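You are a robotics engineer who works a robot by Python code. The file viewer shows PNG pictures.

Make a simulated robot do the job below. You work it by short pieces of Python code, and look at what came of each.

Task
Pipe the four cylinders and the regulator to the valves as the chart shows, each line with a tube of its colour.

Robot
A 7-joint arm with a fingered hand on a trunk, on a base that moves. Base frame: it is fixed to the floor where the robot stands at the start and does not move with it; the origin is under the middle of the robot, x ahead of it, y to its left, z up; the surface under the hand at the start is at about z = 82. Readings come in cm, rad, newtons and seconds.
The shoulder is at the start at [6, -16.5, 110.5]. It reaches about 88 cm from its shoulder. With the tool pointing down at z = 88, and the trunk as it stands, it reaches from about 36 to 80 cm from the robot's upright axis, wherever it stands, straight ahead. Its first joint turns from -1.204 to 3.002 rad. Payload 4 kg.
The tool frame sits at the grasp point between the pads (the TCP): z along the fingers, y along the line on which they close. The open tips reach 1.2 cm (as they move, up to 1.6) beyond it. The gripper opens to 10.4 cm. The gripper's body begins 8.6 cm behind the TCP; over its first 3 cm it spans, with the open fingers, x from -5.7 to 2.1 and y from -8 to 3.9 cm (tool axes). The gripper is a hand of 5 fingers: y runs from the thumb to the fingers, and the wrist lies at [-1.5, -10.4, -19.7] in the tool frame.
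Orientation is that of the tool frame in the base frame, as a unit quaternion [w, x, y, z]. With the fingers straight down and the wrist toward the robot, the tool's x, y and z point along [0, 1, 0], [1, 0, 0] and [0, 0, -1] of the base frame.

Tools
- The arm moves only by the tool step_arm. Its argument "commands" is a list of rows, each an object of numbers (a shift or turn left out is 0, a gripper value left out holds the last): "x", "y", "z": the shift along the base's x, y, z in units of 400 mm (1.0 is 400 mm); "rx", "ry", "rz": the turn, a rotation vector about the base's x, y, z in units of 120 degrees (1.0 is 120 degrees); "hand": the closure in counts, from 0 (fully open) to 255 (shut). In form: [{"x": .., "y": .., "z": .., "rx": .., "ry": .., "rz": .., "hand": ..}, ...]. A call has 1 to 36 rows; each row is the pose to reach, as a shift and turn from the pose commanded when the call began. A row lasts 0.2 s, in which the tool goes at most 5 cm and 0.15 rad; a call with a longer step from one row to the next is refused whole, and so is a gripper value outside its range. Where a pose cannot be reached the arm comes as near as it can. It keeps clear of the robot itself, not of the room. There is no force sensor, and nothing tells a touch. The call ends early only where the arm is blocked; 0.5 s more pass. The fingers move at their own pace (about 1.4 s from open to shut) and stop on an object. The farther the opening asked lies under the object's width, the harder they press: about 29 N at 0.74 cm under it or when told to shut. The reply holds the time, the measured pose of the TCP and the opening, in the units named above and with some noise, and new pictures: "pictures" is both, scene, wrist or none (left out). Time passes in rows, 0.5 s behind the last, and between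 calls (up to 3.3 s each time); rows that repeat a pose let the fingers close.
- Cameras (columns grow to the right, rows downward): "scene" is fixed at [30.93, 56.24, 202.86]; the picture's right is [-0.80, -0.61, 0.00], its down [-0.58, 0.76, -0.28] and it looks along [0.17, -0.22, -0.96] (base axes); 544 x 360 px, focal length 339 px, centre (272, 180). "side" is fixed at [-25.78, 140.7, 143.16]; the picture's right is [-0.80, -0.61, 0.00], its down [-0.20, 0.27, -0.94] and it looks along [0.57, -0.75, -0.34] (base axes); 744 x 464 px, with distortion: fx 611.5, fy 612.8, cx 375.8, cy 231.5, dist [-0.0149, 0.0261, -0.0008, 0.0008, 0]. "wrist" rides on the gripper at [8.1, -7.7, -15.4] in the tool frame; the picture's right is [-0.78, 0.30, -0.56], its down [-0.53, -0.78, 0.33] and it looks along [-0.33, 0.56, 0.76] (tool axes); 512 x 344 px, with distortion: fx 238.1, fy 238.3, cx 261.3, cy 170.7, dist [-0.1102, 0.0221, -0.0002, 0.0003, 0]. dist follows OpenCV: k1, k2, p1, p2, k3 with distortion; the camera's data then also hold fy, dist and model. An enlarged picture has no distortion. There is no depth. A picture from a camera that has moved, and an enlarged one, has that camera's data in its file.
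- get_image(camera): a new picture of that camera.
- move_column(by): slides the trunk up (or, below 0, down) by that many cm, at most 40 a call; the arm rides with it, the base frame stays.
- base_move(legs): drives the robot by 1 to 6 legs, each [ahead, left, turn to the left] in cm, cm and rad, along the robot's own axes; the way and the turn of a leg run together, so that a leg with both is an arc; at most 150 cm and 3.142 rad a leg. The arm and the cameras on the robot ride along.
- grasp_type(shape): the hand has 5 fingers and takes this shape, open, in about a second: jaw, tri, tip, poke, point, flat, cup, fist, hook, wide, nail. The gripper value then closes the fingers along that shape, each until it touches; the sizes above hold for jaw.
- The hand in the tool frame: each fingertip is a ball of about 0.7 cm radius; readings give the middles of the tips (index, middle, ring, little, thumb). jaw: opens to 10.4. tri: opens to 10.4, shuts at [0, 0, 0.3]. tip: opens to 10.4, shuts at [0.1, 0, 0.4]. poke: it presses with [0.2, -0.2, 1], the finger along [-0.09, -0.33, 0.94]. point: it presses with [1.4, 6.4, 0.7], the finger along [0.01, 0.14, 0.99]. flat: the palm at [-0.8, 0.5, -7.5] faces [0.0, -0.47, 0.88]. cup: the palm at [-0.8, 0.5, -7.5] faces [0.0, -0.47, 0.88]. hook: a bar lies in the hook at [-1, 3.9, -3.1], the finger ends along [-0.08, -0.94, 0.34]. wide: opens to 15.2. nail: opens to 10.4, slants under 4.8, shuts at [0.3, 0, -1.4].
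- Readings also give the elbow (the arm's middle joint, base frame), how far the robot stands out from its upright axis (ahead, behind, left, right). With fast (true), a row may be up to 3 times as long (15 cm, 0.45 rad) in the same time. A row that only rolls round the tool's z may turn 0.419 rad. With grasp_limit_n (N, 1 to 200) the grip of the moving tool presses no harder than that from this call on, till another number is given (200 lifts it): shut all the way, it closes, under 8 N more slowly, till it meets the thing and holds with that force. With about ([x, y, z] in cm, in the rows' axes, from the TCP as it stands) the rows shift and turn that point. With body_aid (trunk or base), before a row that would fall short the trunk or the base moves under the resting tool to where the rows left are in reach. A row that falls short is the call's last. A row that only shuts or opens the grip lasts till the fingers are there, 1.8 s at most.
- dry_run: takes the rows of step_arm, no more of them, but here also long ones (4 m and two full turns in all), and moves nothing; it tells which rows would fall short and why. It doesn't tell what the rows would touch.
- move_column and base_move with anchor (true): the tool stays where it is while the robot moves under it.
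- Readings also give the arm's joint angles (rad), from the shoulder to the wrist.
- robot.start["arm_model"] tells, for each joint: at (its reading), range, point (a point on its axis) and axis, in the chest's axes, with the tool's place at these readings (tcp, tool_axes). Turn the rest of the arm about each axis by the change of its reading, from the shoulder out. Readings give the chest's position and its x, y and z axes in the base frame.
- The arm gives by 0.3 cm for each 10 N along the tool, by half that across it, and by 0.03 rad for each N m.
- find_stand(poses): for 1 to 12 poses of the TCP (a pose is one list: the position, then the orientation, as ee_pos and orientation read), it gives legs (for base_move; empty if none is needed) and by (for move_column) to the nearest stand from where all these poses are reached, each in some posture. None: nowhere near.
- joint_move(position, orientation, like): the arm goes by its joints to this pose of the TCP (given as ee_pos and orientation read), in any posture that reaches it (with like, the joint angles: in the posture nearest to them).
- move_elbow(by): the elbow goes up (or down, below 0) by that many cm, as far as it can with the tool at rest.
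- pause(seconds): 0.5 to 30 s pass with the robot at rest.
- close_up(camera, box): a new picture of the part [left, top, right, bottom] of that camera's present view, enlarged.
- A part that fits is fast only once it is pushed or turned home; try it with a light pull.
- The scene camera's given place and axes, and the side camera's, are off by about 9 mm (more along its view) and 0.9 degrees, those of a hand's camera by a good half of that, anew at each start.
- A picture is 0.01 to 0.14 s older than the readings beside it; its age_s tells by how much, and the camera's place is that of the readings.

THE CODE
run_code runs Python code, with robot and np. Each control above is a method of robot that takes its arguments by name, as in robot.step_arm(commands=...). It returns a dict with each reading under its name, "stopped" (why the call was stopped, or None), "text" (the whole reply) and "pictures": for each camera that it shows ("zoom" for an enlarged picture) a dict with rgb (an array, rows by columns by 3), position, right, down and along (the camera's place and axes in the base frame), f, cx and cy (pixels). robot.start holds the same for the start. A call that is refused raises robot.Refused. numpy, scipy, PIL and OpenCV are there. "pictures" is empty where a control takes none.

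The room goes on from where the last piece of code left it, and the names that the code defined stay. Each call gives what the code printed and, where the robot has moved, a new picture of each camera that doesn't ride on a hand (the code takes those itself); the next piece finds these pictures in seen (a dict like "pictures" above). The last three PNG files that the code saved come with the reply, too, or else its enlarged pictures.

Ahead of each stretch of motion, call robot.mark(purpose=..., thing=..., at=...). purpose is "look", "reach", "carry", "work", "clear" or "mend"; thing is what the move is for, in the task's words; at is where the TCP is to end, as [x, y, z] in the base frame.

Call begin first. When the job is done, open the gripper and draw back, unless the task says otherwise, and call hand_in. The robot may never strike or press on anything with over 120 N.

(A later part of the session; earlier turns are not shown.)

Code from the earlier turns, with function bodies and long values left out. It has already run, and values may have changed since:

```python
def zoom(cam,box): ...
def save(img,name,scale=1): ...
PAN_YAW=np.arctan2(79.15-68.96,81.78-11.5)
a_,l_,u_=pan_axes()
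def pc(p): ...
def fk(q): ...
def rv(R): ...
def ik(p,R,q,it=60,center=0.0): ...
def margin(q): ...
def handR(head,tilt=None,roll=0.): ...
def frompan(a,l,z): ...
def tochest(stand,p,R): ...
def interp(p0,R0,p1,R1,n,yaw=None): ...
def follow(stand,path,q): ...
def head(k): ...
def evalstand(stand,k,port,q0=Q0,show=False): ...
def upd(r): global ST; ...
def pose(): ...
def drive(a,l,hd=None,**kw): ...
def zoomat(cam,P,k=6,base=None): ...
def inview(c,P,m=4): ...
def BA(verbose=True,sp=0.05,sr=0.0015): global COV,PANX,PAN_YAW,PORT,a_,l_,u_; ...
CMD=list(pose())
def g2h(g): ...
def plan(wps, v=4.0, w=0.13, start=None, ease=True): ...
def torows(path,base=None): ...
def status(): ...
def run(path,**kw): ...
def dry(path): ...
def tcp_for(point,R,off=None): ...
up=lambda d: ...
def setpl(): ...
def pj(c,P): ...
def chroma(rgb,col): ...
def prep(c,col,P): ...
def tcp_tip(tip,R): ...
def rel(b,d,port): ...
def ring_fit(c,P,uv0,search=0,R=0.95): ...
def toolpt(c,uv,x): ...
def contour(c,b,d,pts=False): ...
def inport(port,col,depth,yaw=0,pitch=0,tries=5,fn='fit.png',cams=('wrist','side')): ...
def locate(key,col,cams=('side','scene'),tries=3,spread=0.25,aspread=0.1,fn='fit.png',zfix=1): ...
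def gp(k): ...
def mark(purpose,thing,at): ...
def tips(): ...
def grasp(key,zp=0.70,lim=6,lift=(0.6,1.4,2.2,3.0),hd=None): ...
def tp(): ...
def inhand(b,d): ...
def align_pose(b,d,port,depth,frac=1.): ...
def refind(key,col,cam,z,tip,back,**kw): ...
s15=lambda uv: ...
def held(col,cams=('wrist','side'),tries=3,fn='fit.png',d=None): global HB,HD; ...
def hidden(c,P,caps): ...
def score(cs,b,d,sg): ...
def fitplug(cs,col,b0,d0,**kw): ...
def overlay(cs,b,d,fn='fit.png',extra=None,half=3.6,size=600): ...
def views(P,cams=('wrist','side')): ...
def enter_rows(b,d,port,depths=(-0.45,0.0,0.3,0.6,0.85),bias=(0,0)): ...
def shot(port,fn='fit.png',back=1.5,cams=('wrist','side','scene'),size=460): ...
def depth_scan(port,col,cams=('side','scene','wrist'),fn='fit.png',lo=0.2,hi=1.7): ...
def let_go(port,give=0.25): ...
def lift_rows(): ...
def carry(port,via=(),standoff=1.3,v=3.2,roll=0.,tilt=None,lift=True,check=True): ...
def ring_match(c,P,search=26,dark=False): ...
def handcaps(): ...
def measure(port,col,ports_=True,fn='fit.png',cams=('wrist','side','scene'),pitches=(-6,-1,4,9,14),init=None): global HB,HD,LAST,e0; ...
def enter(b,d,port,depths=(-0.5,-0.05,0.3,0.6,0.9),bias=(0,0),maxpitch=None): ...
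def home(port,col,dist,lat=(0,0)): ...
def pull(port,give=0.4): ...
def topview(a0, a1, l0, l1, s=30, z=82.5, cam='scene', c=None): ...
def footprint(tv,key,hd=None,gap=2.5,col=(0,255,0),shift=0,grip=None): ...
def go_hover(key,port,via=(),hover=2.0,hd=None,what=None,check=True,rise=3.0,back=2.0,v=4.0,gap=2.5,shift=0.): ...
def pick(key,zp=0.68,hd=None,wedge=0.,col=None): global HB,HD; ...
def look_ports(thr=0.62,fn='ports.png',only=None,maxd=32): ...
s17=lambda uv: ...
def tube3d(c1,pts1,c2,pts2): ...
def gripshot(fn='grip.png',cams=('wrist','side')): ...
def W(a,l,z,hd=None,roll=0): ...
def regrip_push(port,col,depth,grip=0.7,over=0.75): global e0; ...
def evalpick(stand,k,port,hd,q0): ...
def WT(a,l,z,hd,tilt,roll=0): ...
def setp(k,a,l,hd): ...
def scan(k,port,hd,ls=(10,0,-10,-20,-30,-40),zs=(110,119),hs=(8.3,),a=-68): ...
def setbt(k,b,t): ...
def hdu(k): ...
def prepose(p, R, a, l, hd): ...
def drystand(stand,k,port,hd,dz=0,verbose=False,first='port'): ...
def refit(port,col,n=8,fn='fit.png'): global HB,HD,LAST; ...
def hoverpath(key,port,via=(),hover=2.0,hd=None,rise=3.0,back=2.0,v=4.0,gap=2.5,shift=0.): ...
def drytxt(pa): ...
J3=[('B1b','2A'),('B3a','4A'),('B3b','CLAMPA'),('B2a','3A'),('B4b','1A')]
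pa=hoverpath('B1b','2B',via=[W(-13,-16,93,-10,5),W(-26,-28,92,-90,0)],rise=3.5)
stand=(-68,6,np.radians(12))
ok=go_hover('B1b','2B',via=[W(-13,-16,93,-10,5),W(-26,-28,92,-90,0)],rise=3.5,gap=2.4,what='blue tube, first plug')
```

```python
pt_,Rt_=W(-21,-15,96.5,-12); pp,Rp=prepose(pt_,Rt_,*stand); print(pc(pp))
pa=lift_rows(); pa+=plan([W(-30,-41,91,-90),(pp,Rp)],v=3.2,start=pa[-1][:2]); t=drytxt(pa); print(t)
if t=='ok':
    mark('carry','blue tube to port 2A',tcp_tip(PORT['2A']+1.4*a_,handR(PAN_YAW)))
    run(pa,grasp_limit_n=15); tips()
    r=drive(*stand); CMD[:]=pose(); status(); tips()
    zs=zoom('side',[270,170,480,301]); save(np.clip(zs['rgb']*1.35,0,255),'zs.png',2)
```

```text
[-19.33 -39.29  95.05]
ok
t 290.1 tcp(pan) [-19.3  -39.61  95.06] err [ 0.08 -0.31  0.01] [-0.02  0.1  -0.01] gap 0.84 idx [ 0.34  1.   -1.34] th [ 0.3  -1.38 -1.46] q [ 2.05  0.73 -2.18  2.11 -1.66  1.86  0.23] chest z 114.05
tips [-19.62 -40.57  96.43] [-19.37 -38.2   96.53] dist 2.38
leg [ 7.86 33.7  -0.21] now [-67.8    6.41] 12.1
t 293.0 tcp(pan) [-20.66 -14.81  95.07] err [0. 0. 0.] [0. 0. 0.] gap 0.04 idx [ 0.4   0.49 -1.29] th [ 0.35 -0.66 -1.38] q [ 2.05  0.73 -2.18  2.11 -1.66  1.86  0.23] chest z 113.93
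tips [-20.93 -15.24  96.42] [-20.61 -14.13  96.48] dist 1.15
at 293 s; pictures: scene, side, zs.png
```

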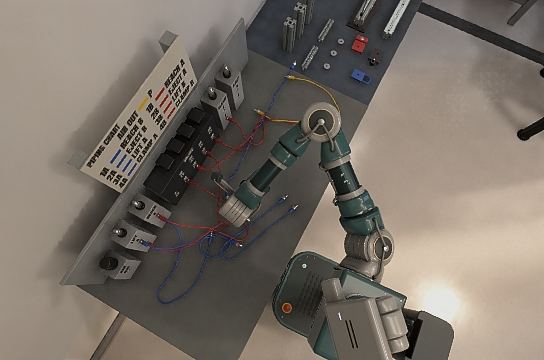

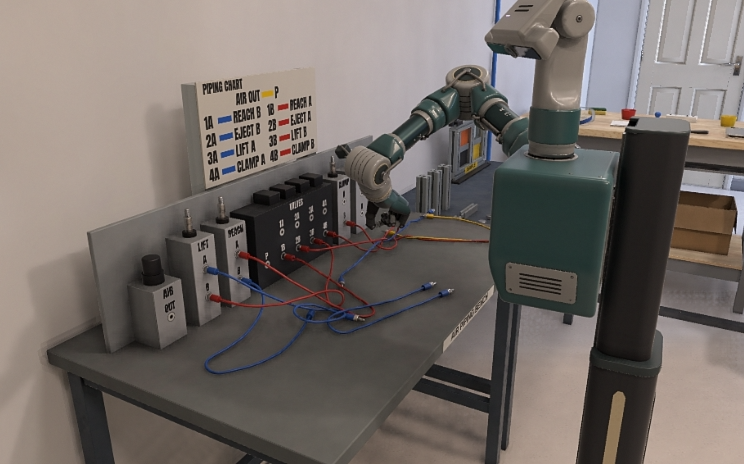

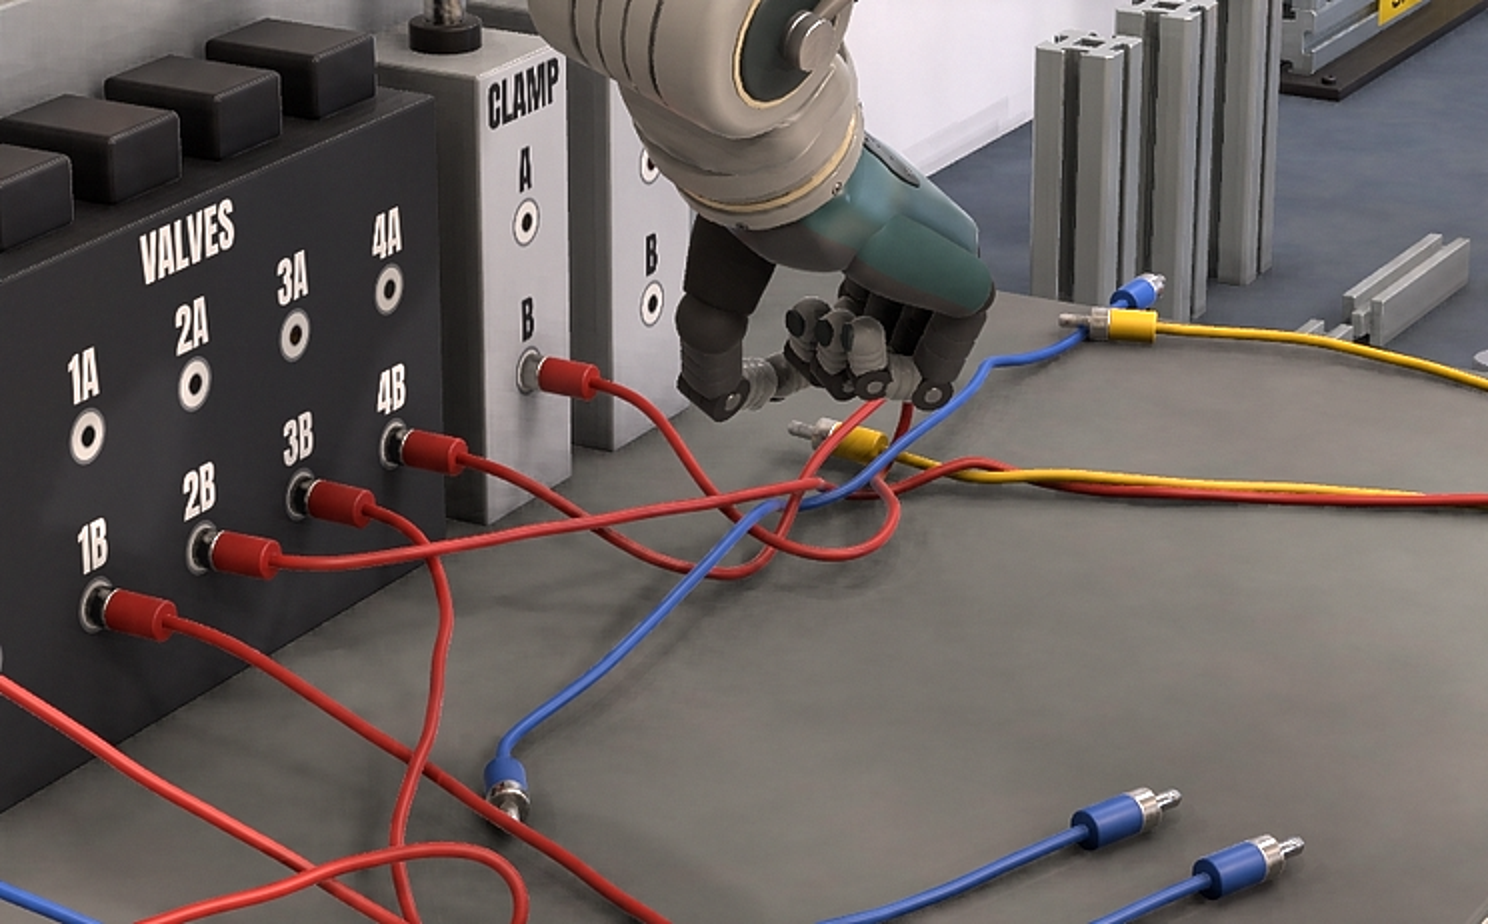

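```python
tv=topview(-45,2,-30,25,s=20); save(tv[0],'tv.png')
locate('B3a','B',fn='f2.png')
pa=hoverpath('B3a',None,via=[],gap=2.3)
pb=plan([WT(-29,-8,100,-90,30),WT(-25,3,122,-60,45),WT(-23,7,146,-30,55),WT(-31,-32,141,0,55),WT(-28,-14,113,5,35),WT(-13,-22,98,8,22),W(-4.8,-24,93.5)],start=pa[-1][:2],v=3.5)
print(drytxt(pa),drytxt(pa+pb))
```

```text
B3a score 102 back [-32.18 -15.33  82.7 ] head -103.0 pitch 0.0
ok would fall short: row 14, 15, 16, 17, 18, 19, 20, 21, 22, 23, 24, 25, 26, 27 (row 14: joint 3, 6 at its end (1 is at the shoulder); short by 1.9 cm and 0.035 rad; another posture of the arm reaches the last pose; with body_aid the
at 293 s; pictures: scene, side, tv.png, f2.png
```

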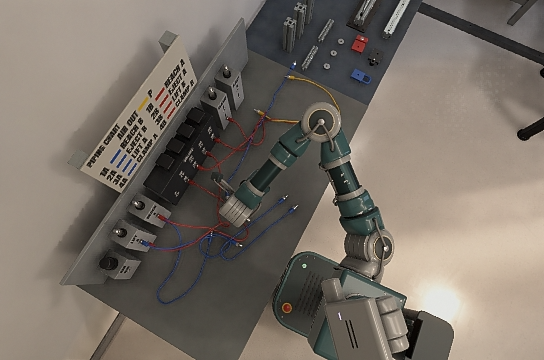

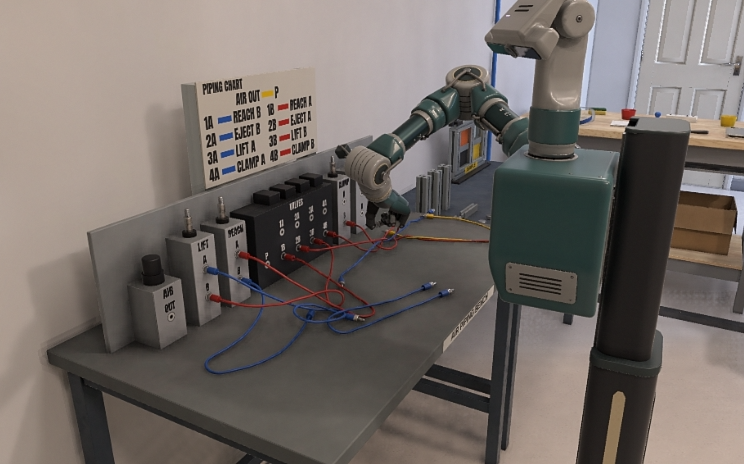

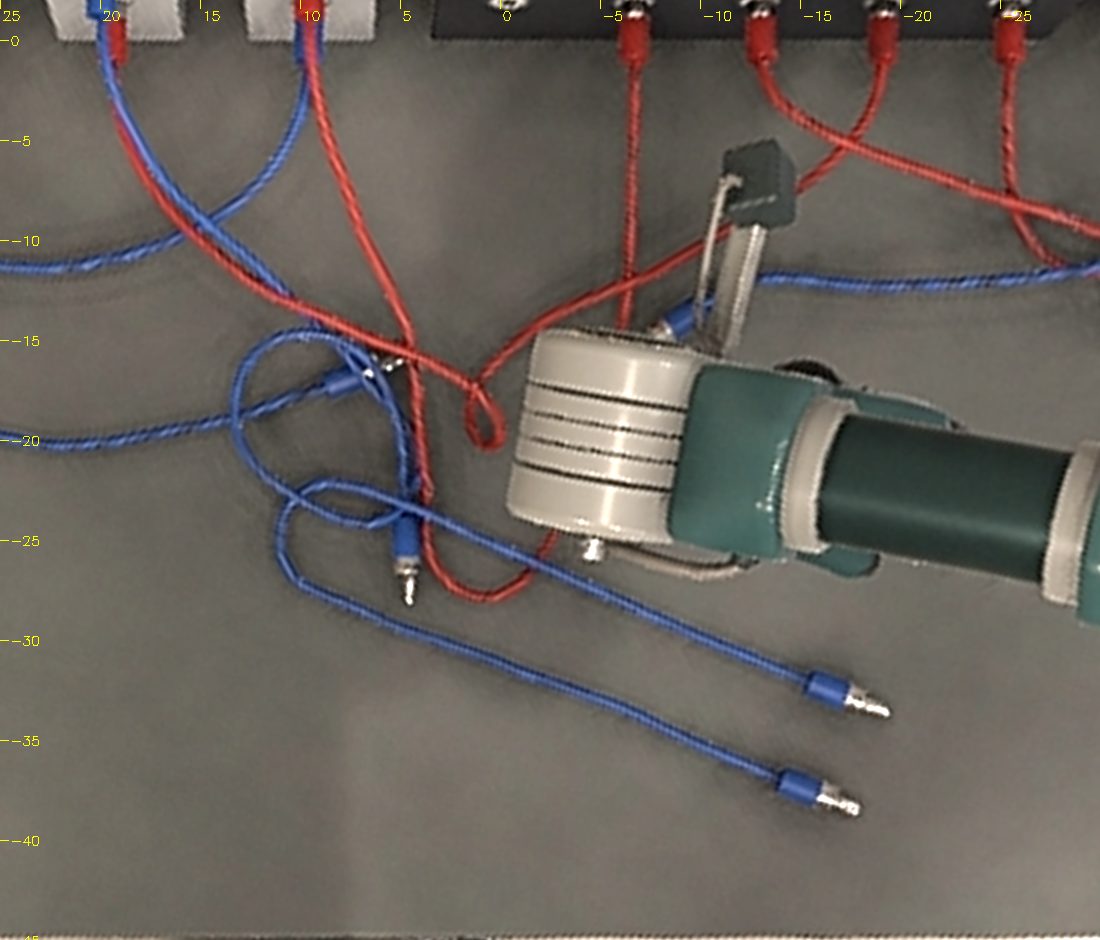

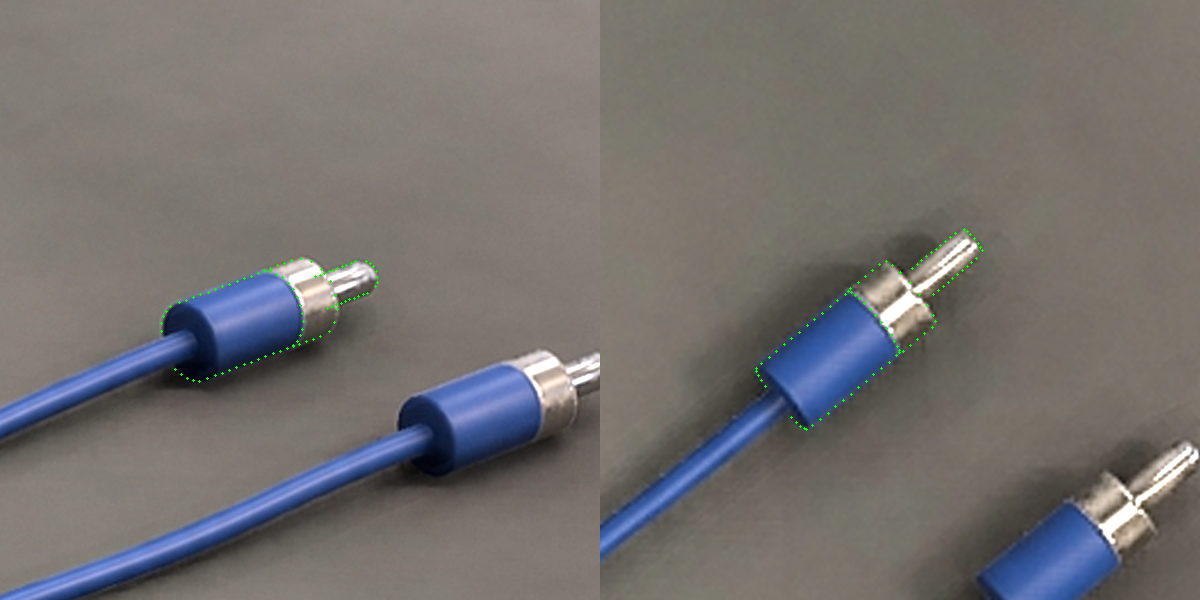

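```python
for wps in ([WT(-29,-9,97,-60,22),WT(-24,2,120,0,40),WT(-21,6,146,20,55)],
            [WT(-29,-9,97,-50,22),WT(-22,2,120,20,35),WT(-20,6,146,35,50)]):
    pb=plan(wps,start=pa[-1][:2],v=3.5)
    pc_=plan([WT(-30,-32,141,15,55),WT(-27,-14,113,10,35),WT(-13,-22,98,8,22),W(-4.8,-24,93.5)],start=pb[-1][:2],v=3.5)
    print(drytxt(pa+pb),'|',drytxt(pa+pb+pc_))
```

```text
ok | would fall short: row 24, 25, 26, 27, 28, 29 (row 24: joint 1, 6 at its end (1 is at the shoulder); short by 3.4 cm and 0.017 rad; another posture of the arm reaches the last pose; with body_aid the robot looks for a place from wh
ok | would fall short: row 19, 20, 21, 22 (row 19: joint 1, 6 at its end (1 is at the shoulder); short by 7.2 cm and 0.14 rad; another posture of the arm reaches the last pose; with body_aid the robot looks for a place from which the r
at 293 s; pictures: scene, side
```

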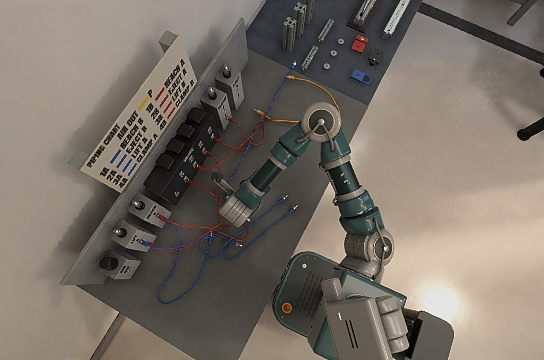

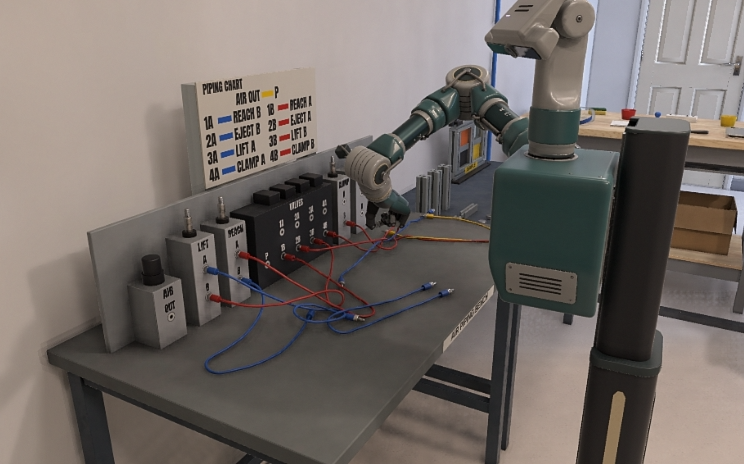

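```python
pb=plan([WT(-29,-9,97,-60,22),WT(-24,2,120,0,40),WT(-21,6,146,20,55)],start=pa[-1][:2],v=3.5)
for wps in ([WT(-28,-32,141,15,45),WT(-24,-16,113,20,22),WT(-13,-22,98,8,22)],
            [WT(-28,-32,141,30,40),WT(-24,-16,113,30,22),WT(-13,-22,98,12,22)],
            [WT(-28,-32,141,0,40),WT(-22,-18,113,8,22),WT(-13,-22,98,8,22)],
            [WT(-28,-32,141,45,50),WT(-25,-15,113,45,25),WT(-13,-22,98,15,22)]):
    pc_=plan(wps+[W(-4.8,-24,93.5)],start=pb[-1][:2],v=3.5)
    print(drytxt(pa+pb+pc_))
```

```text
would fall short: row 25, 26, 27, 28 (row 25: joint 1, 6 at its end (1 is at the shoulder); short by 6.8 cm and 0.035 rad; another posture of the arm reaches the last pose; with body_aid the robot looks for a place from which the 
would fall short: row 26, 27 (row 26: joint 1, 6 at its end (1 is at the shoulder); short by 1.7 cm and 0.052 rad; another posture of the arm reaches the last pose; with body_aid the robot looks for a place from which the rows are
would fall short: row 23, 24, 25, 26, 27, 28 (row 23: joint 1, 6 at its end (1 is at the shoulder); short by 4.5 cm and 0.052 rad; another posture of the arm reaches the last pose; with body_aid the robot looks for a place from wh
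ok
at 293 s; pictures: scene, side
```

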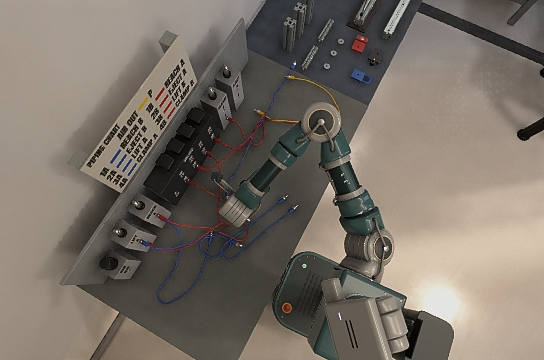

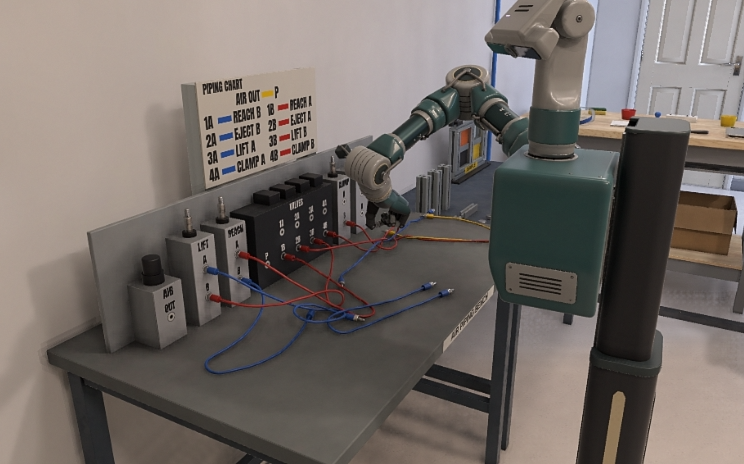

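```python
ok=go_hover('B3a',None,gap=2.3,what='loose blue tube, first plug')
if ok: locate('B3a','B',cams=('wrist','side'))
```

```text
t 296.3 tcp(pan) [-32.66 -16.26  83.37] err [-0.    0.04  0.12] [-0.   -0.04  0.06] gap 2.23 idx [ 0.25  1.85 -1.28] th [ 0.18 -1.91 -1.52] q [ 1.74  0.91 -2.19  1.87 -1.05  1.59  1.36] chest z 113.86
B3a score 55 back [-32.15 -15.27  82.7 ] head -102.5 pitch 0.0
at 296 s; pictures: scene, side, fit.png
```

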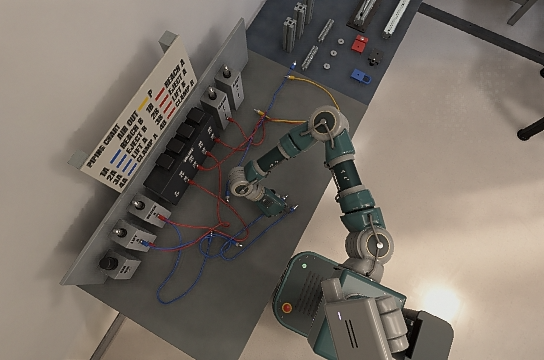

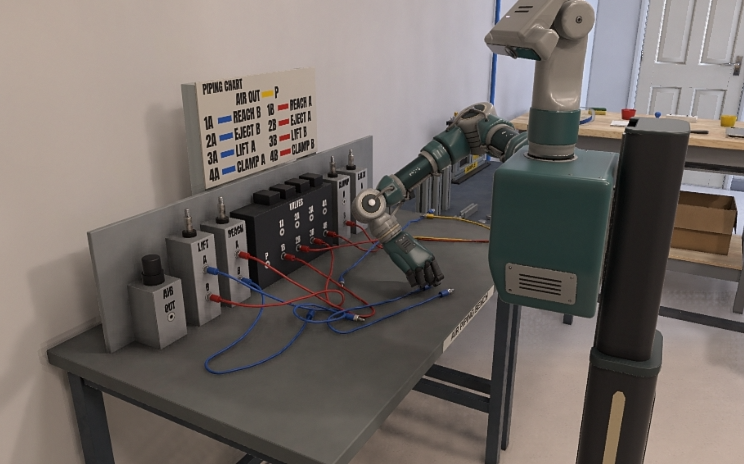

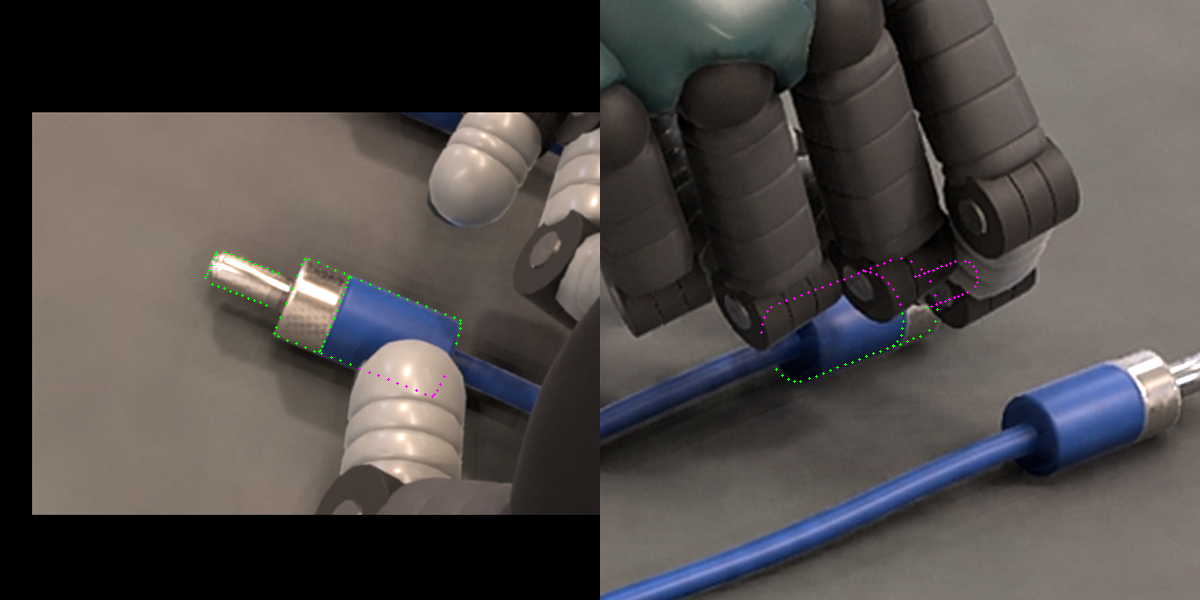

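```python
GRIP=0.8
dist=pick('B3a',col='B')
```

```text
t 298.4 tcp(pan) [-32.76 -16.29  81.28] err [-0.11 -0.02  0.05] [0.04 0.08 0.18] gap 1.11 idx [ 0.26  1.1  -1.43] th [ 0.3  -1.46 -1.61] q [ 1.7   0.9  -2.2   1.84 -1.08  1.55  1.34] chest z 113.86
tips [-33.68 -15.63  82.71] [-31.28 -16.5   82.88] dist 2.57
at 298 s; pictures: scene, side, grip.png
```

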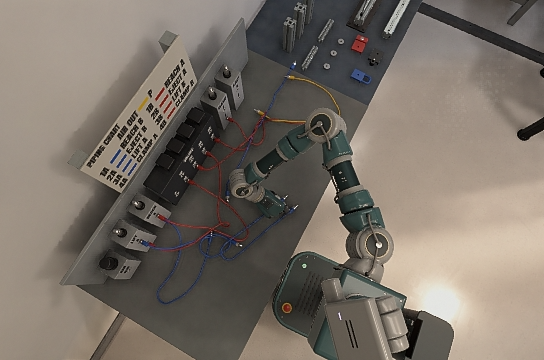

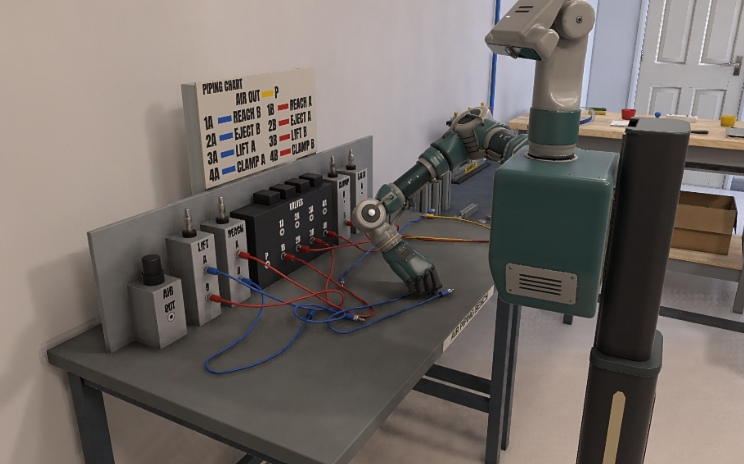

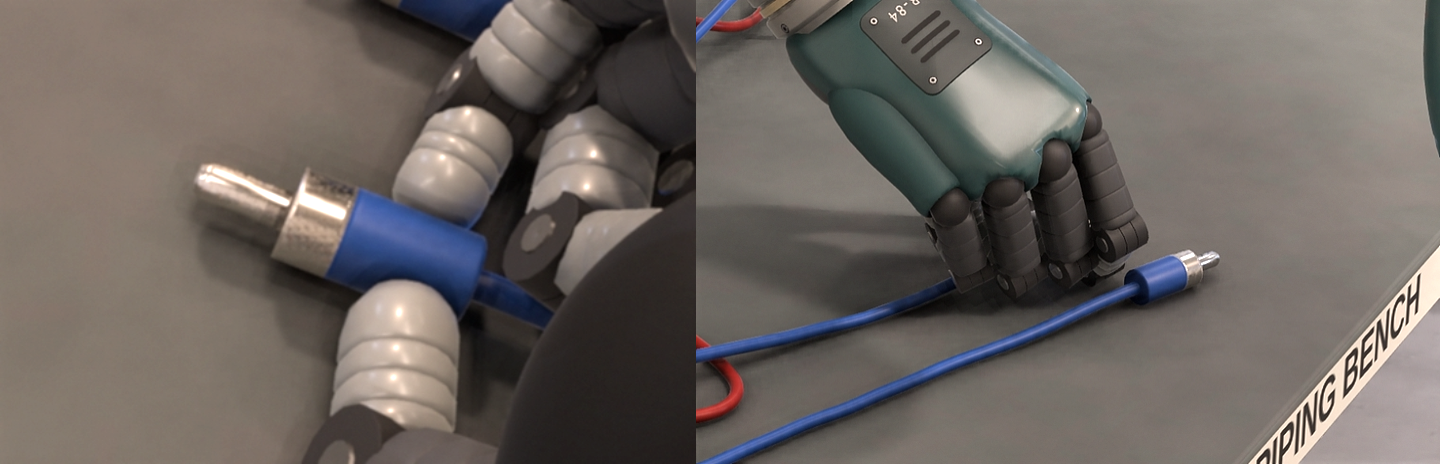

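```python
pa=lift_rows(); pa+=plan([WT(-29,-9,97,-60,22),WT(-24,2,118,0,40),WT(-22,5,131,12,50)],v=3.2,start=pa[-1][:2]); t=drytxt(pa); print(t)
if t=='ok':
    mark('carry','blue tube up out of the loop, to port 4A',tcp_tip(PORT['4A']+1.4*a_,handR(PAN_YAW)))
    run(pa,grasp_limit_n=15); tips()
    zs=zoom('side',[220,200,460,350]); save(np.clip(zs['rgb']*1.35,0,255),'zs.png',2)
    tv=topview(-45,2,-25,35,s=16); save(tv[0],'tv.png')
```

```text
ok
t 304.0 tcp(pan) [-21.24   4.98 129.74] err [-0.22 -0.01 -0.13] [-0.01 -0.24  0.02] gap 0.92 idx [ 0.26  1.1  -1.43] th [ 0.31 -1.3  -1.64] q [ 2.76  0.27 -1.95  1.85 -1.4   1.86 -0.08] chest z 114.04
tips [-22.1    3.83 130.86] [-22.39   6.21 131.03] dist 2.41
at 304 s; pictures: scene, side, zs.png, tv.png
```

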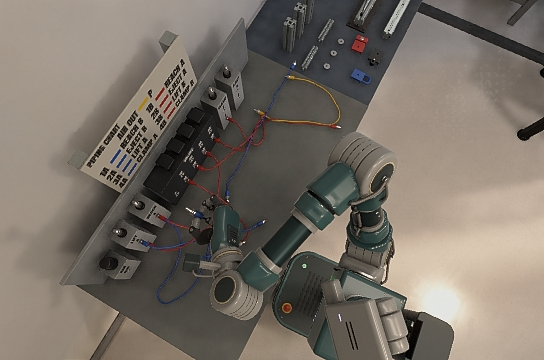

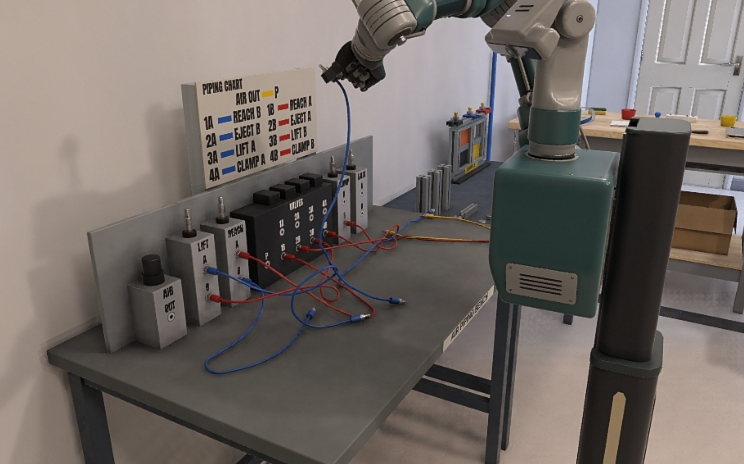

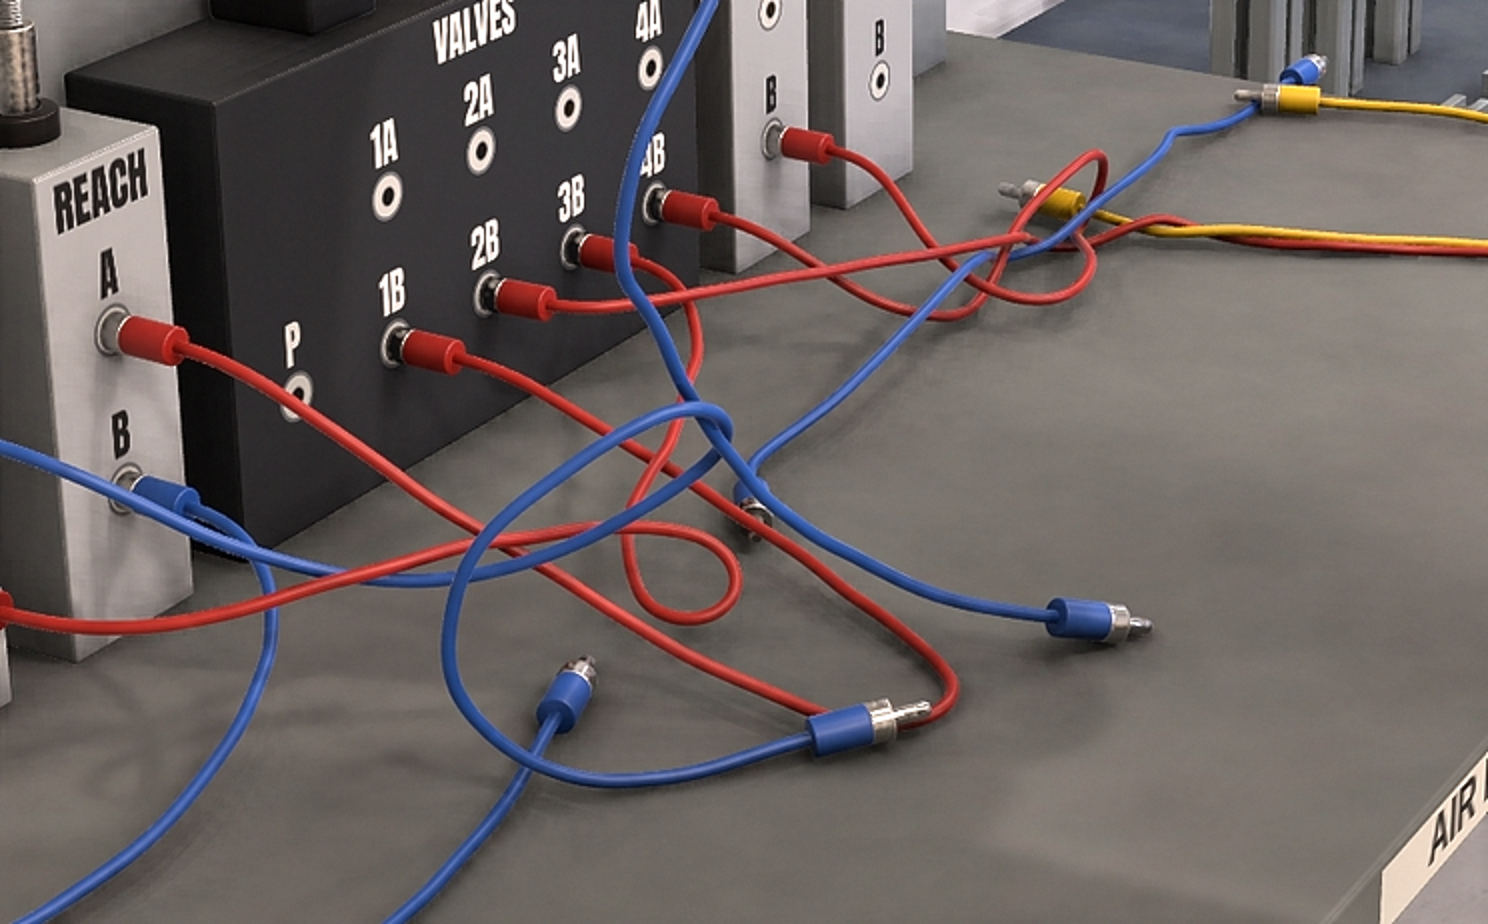

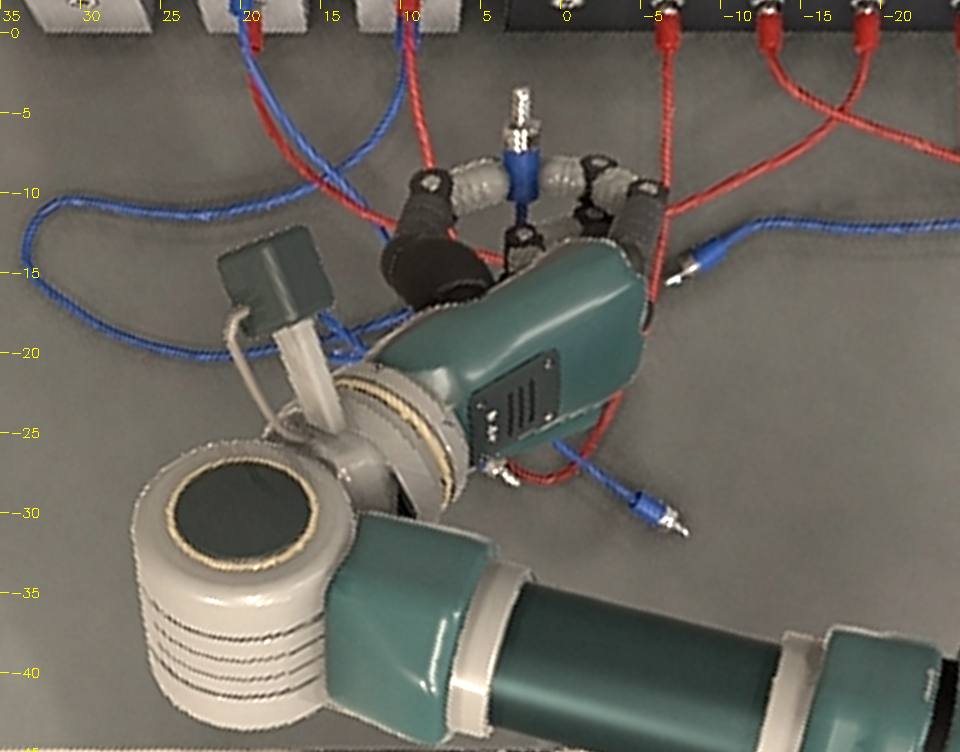

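```python
pa=plan([WT(-21,10,150,22,55)],v=3.0); t=drytxt(pa); print(t)
if t=='ok':
    run(pa,grasp_limit_n=15); tips()
    zs=zoom('side',[200,170,460,350]); save(np.clip(zs['rgb']*1.35,0,255),'zs.png',2)
    tv=topview(-45,2,-25,35,s=16); save(tv[0],'tv.png')
```

```text
ok
t 306.3 tcp(pan) [-19.89  10.2  148.68] err [ 0.04  0.05 -0.28] [-0.07  0.39 -0.02] gap 0.88 idx [ 0.4   1.11 -1.41] th [ 0.31 -1.3  -1.64] q [ 2.84  0.11 -1.86  1.22 -1.49  1.86 -0.65] chest z 113.96
tips [-20.52   8.91 149.82] [-21.32  11.19 149.88] dist 2.42
at 307 s; pictures: scene, side, zs.png, tv.png
```

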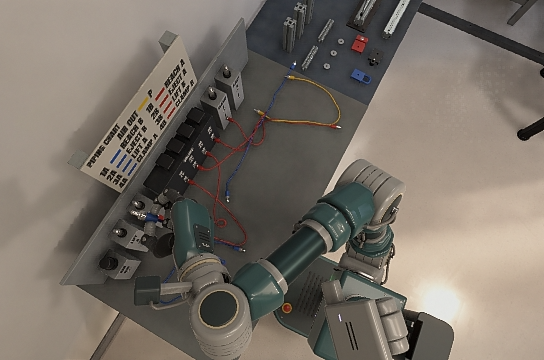

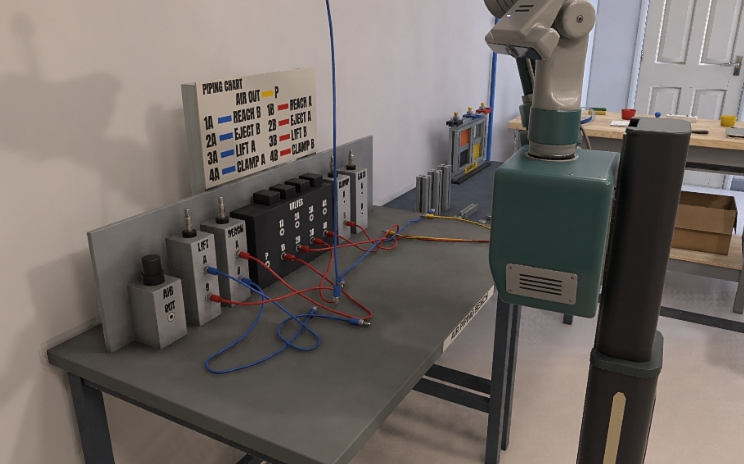

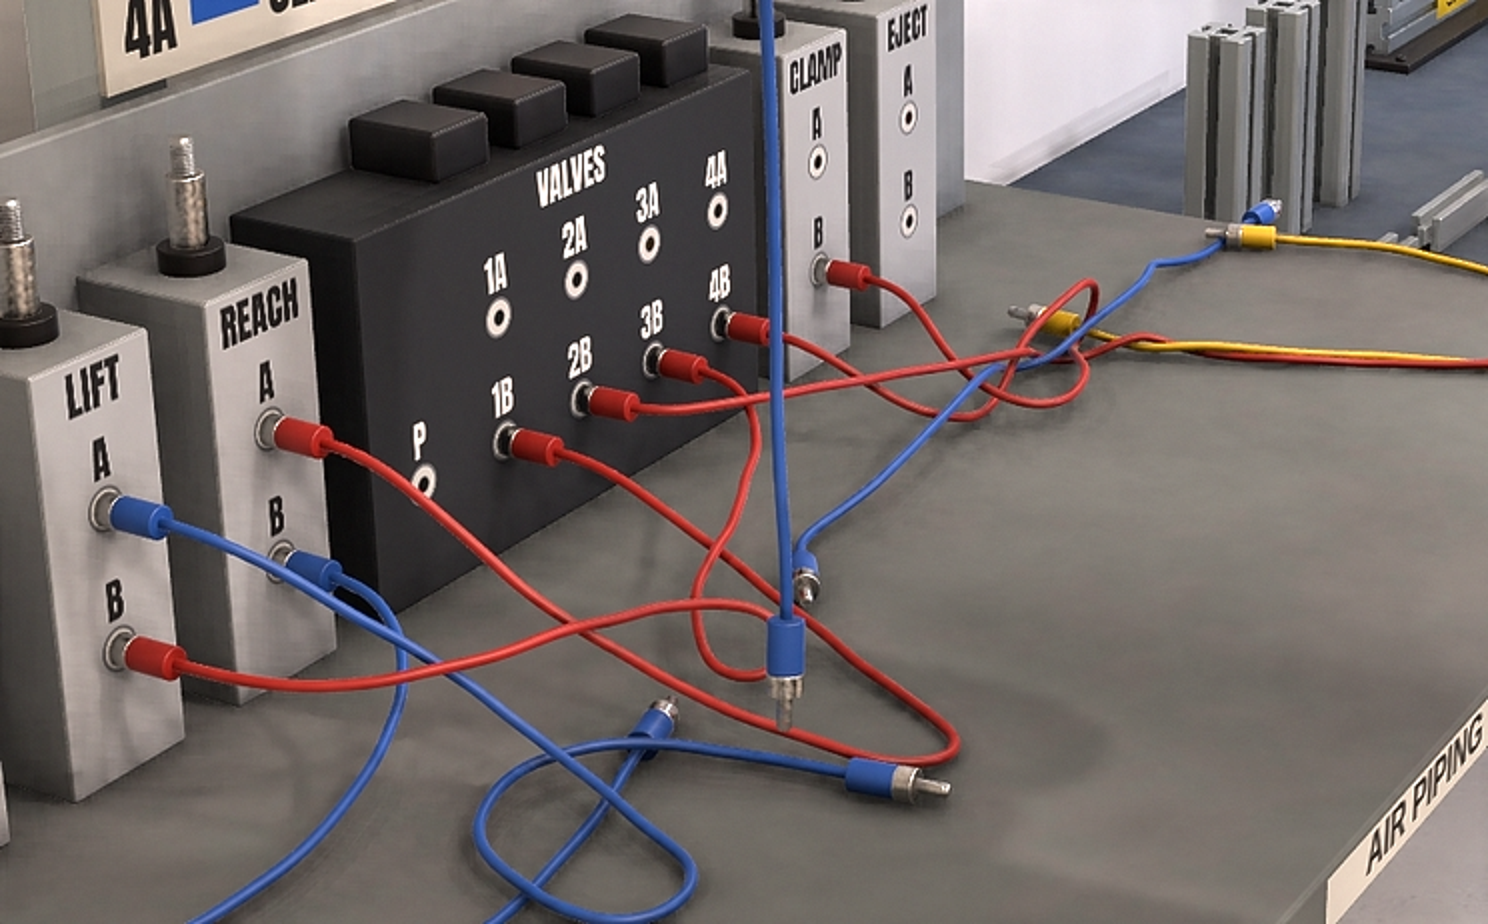

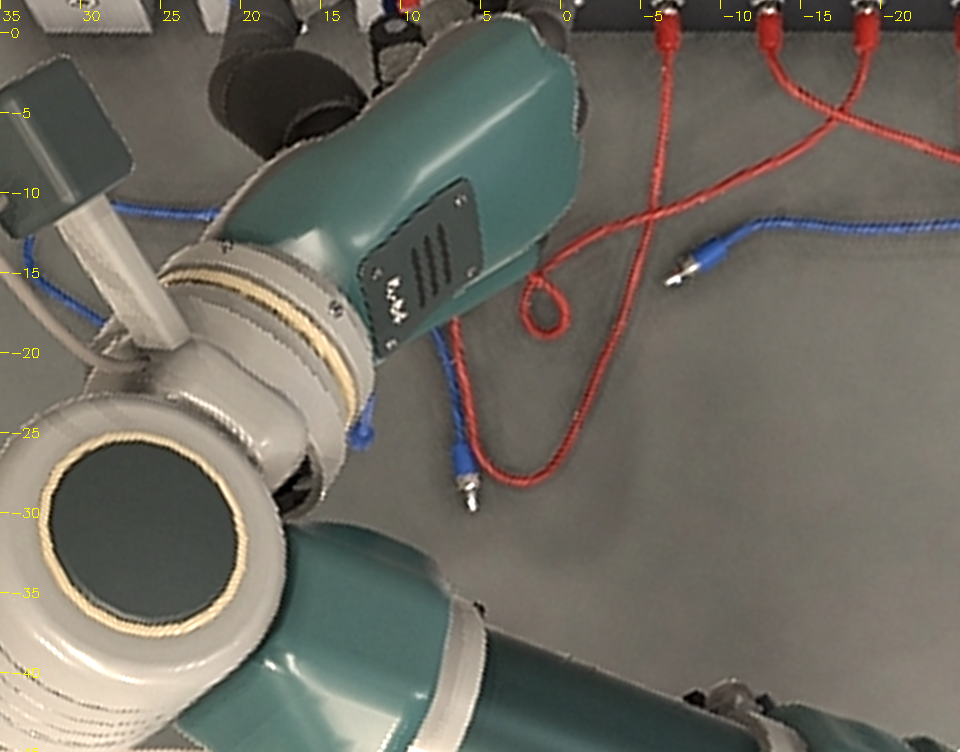

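```python
via=[WT(-25,-12,149.5,35,55),WT(-28,-32,145.5,45,52),WT(-28,-27,137,45,48),WT(-25,-11,114,45,25),WT(-14,-20,99,18,22)]
ok=carry('4A',via=via,lift=False,v=3.2)
if ok:
    b,d=measure('4A','B',pitches=(-1,4,9,14,20))
    tv=topview(-48,2,-60,10,s=15); save(tv[0],'tv.png')
```

```text
t 319.4 tcp(pan) [ -4.44 -24.16  91.78] err [-0.03 -0.09 -0.25] [-0.3  -0.21 -0.02] gap 0.73 idx [ 0.37  1.   -1.38] th [ 0.37 -1.37 -1.47] q [ 1.81  0.9  -2.04  1.66 -2.14  1.57 -0.55] chest z 114.11
tips [ -4.62 -25.15  93.2 ] [ -4.66 -22.78  93.27] dist 2.37
ports: 3A(-0.05,-0.07;0.88) 4A(-0.04,-0.07;0.85) CLAMPA(-0.00,-0.10;0.71) EJECTA(0.02,-0.14;0.75)
BA cost 31.6 n 116 panel [72.84 52.91] 8.26 87.49 +- [0.04 0.04 0.   0.08]
  cands [(76, array([-1.2 , -0.13,  0.28])), (75, array([-1.2 , -0.13,  0.28])), (75, array([-1.2 , -0.13,  0.28])), (75, array([-1.2 , -0.13,  0.29]))]
score 76 tip a,l,u [-1.2  -0.13  0.28]  yaw -2.2 pitch 13.0 in hand [ 0.47 -0.13 -1.21] [0.99 0.04 0.16]
at 319 s; pictures: scene, side, ports.png, fit.png, tv.png
```

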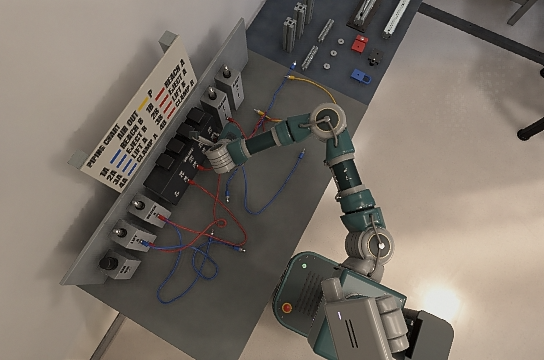

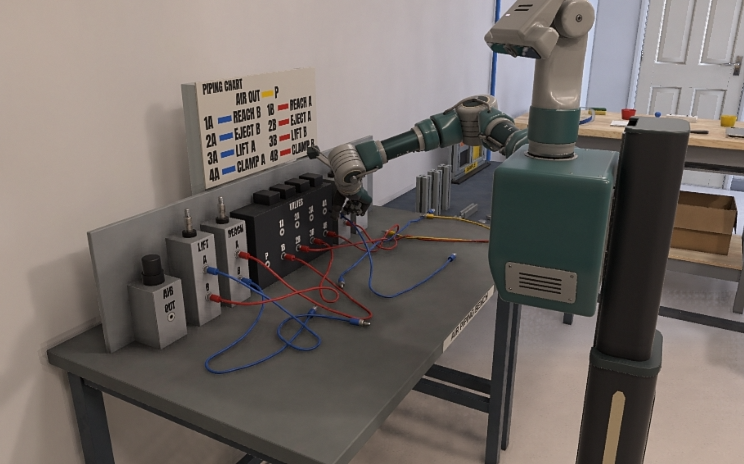

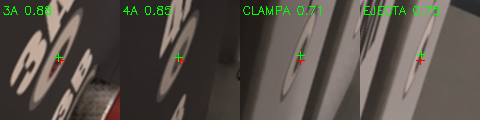

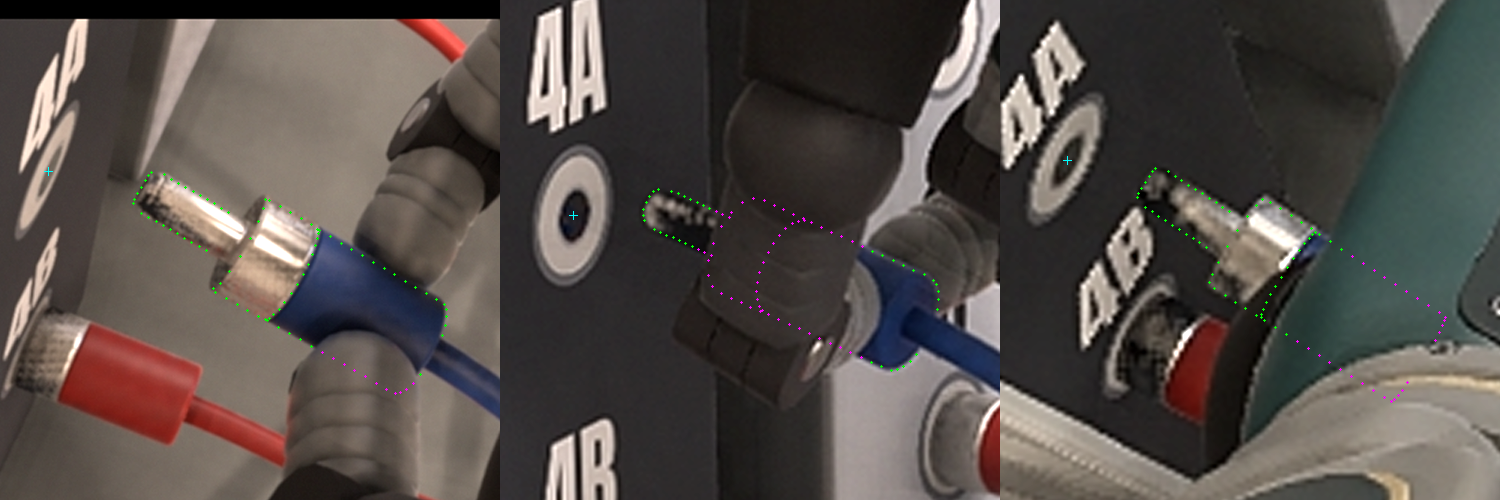

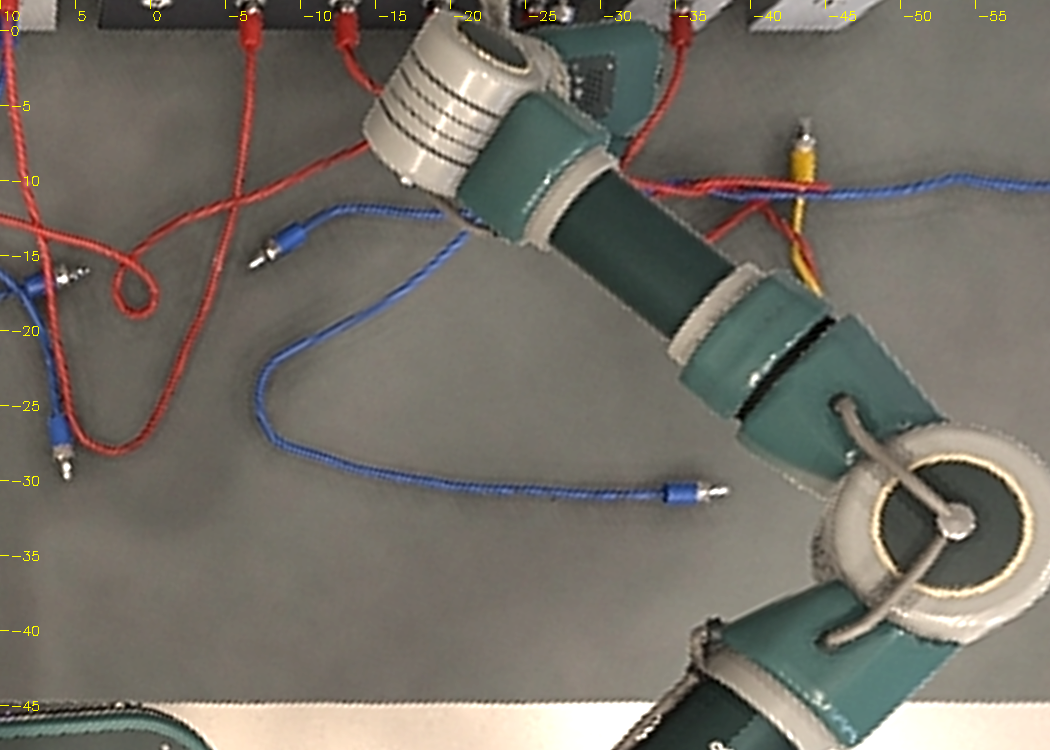

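```python
enter(b,d,'4A',maxpitch=5); depth_scan('4A','B',lo=-0.3);
```

```text
t 320.8 tcp(pan) [ -2.64 -24.22  92.25] err [-0.15 -0.17 -0.26] [ 0.22 -0.08  0.04] gap 0.71 idx [ 0.41  0.99 -1.41] th [ 0.36 -1.32 -1.69] q [ 1.8   0.84 -2.02  1.52 -2.06  1.55 -0.71] chest z 114.05
tips [ -2.62 -25.22  93.71] [ -2.84 -22.92  93.98] dist 2.33
give [-0.12 -0.07 -0.01]
depth 4A side 0.69 (9) scene -0.21 (5) wrist 0.78 (20)
at 321 s; pictures: scene, side, fit.png
```

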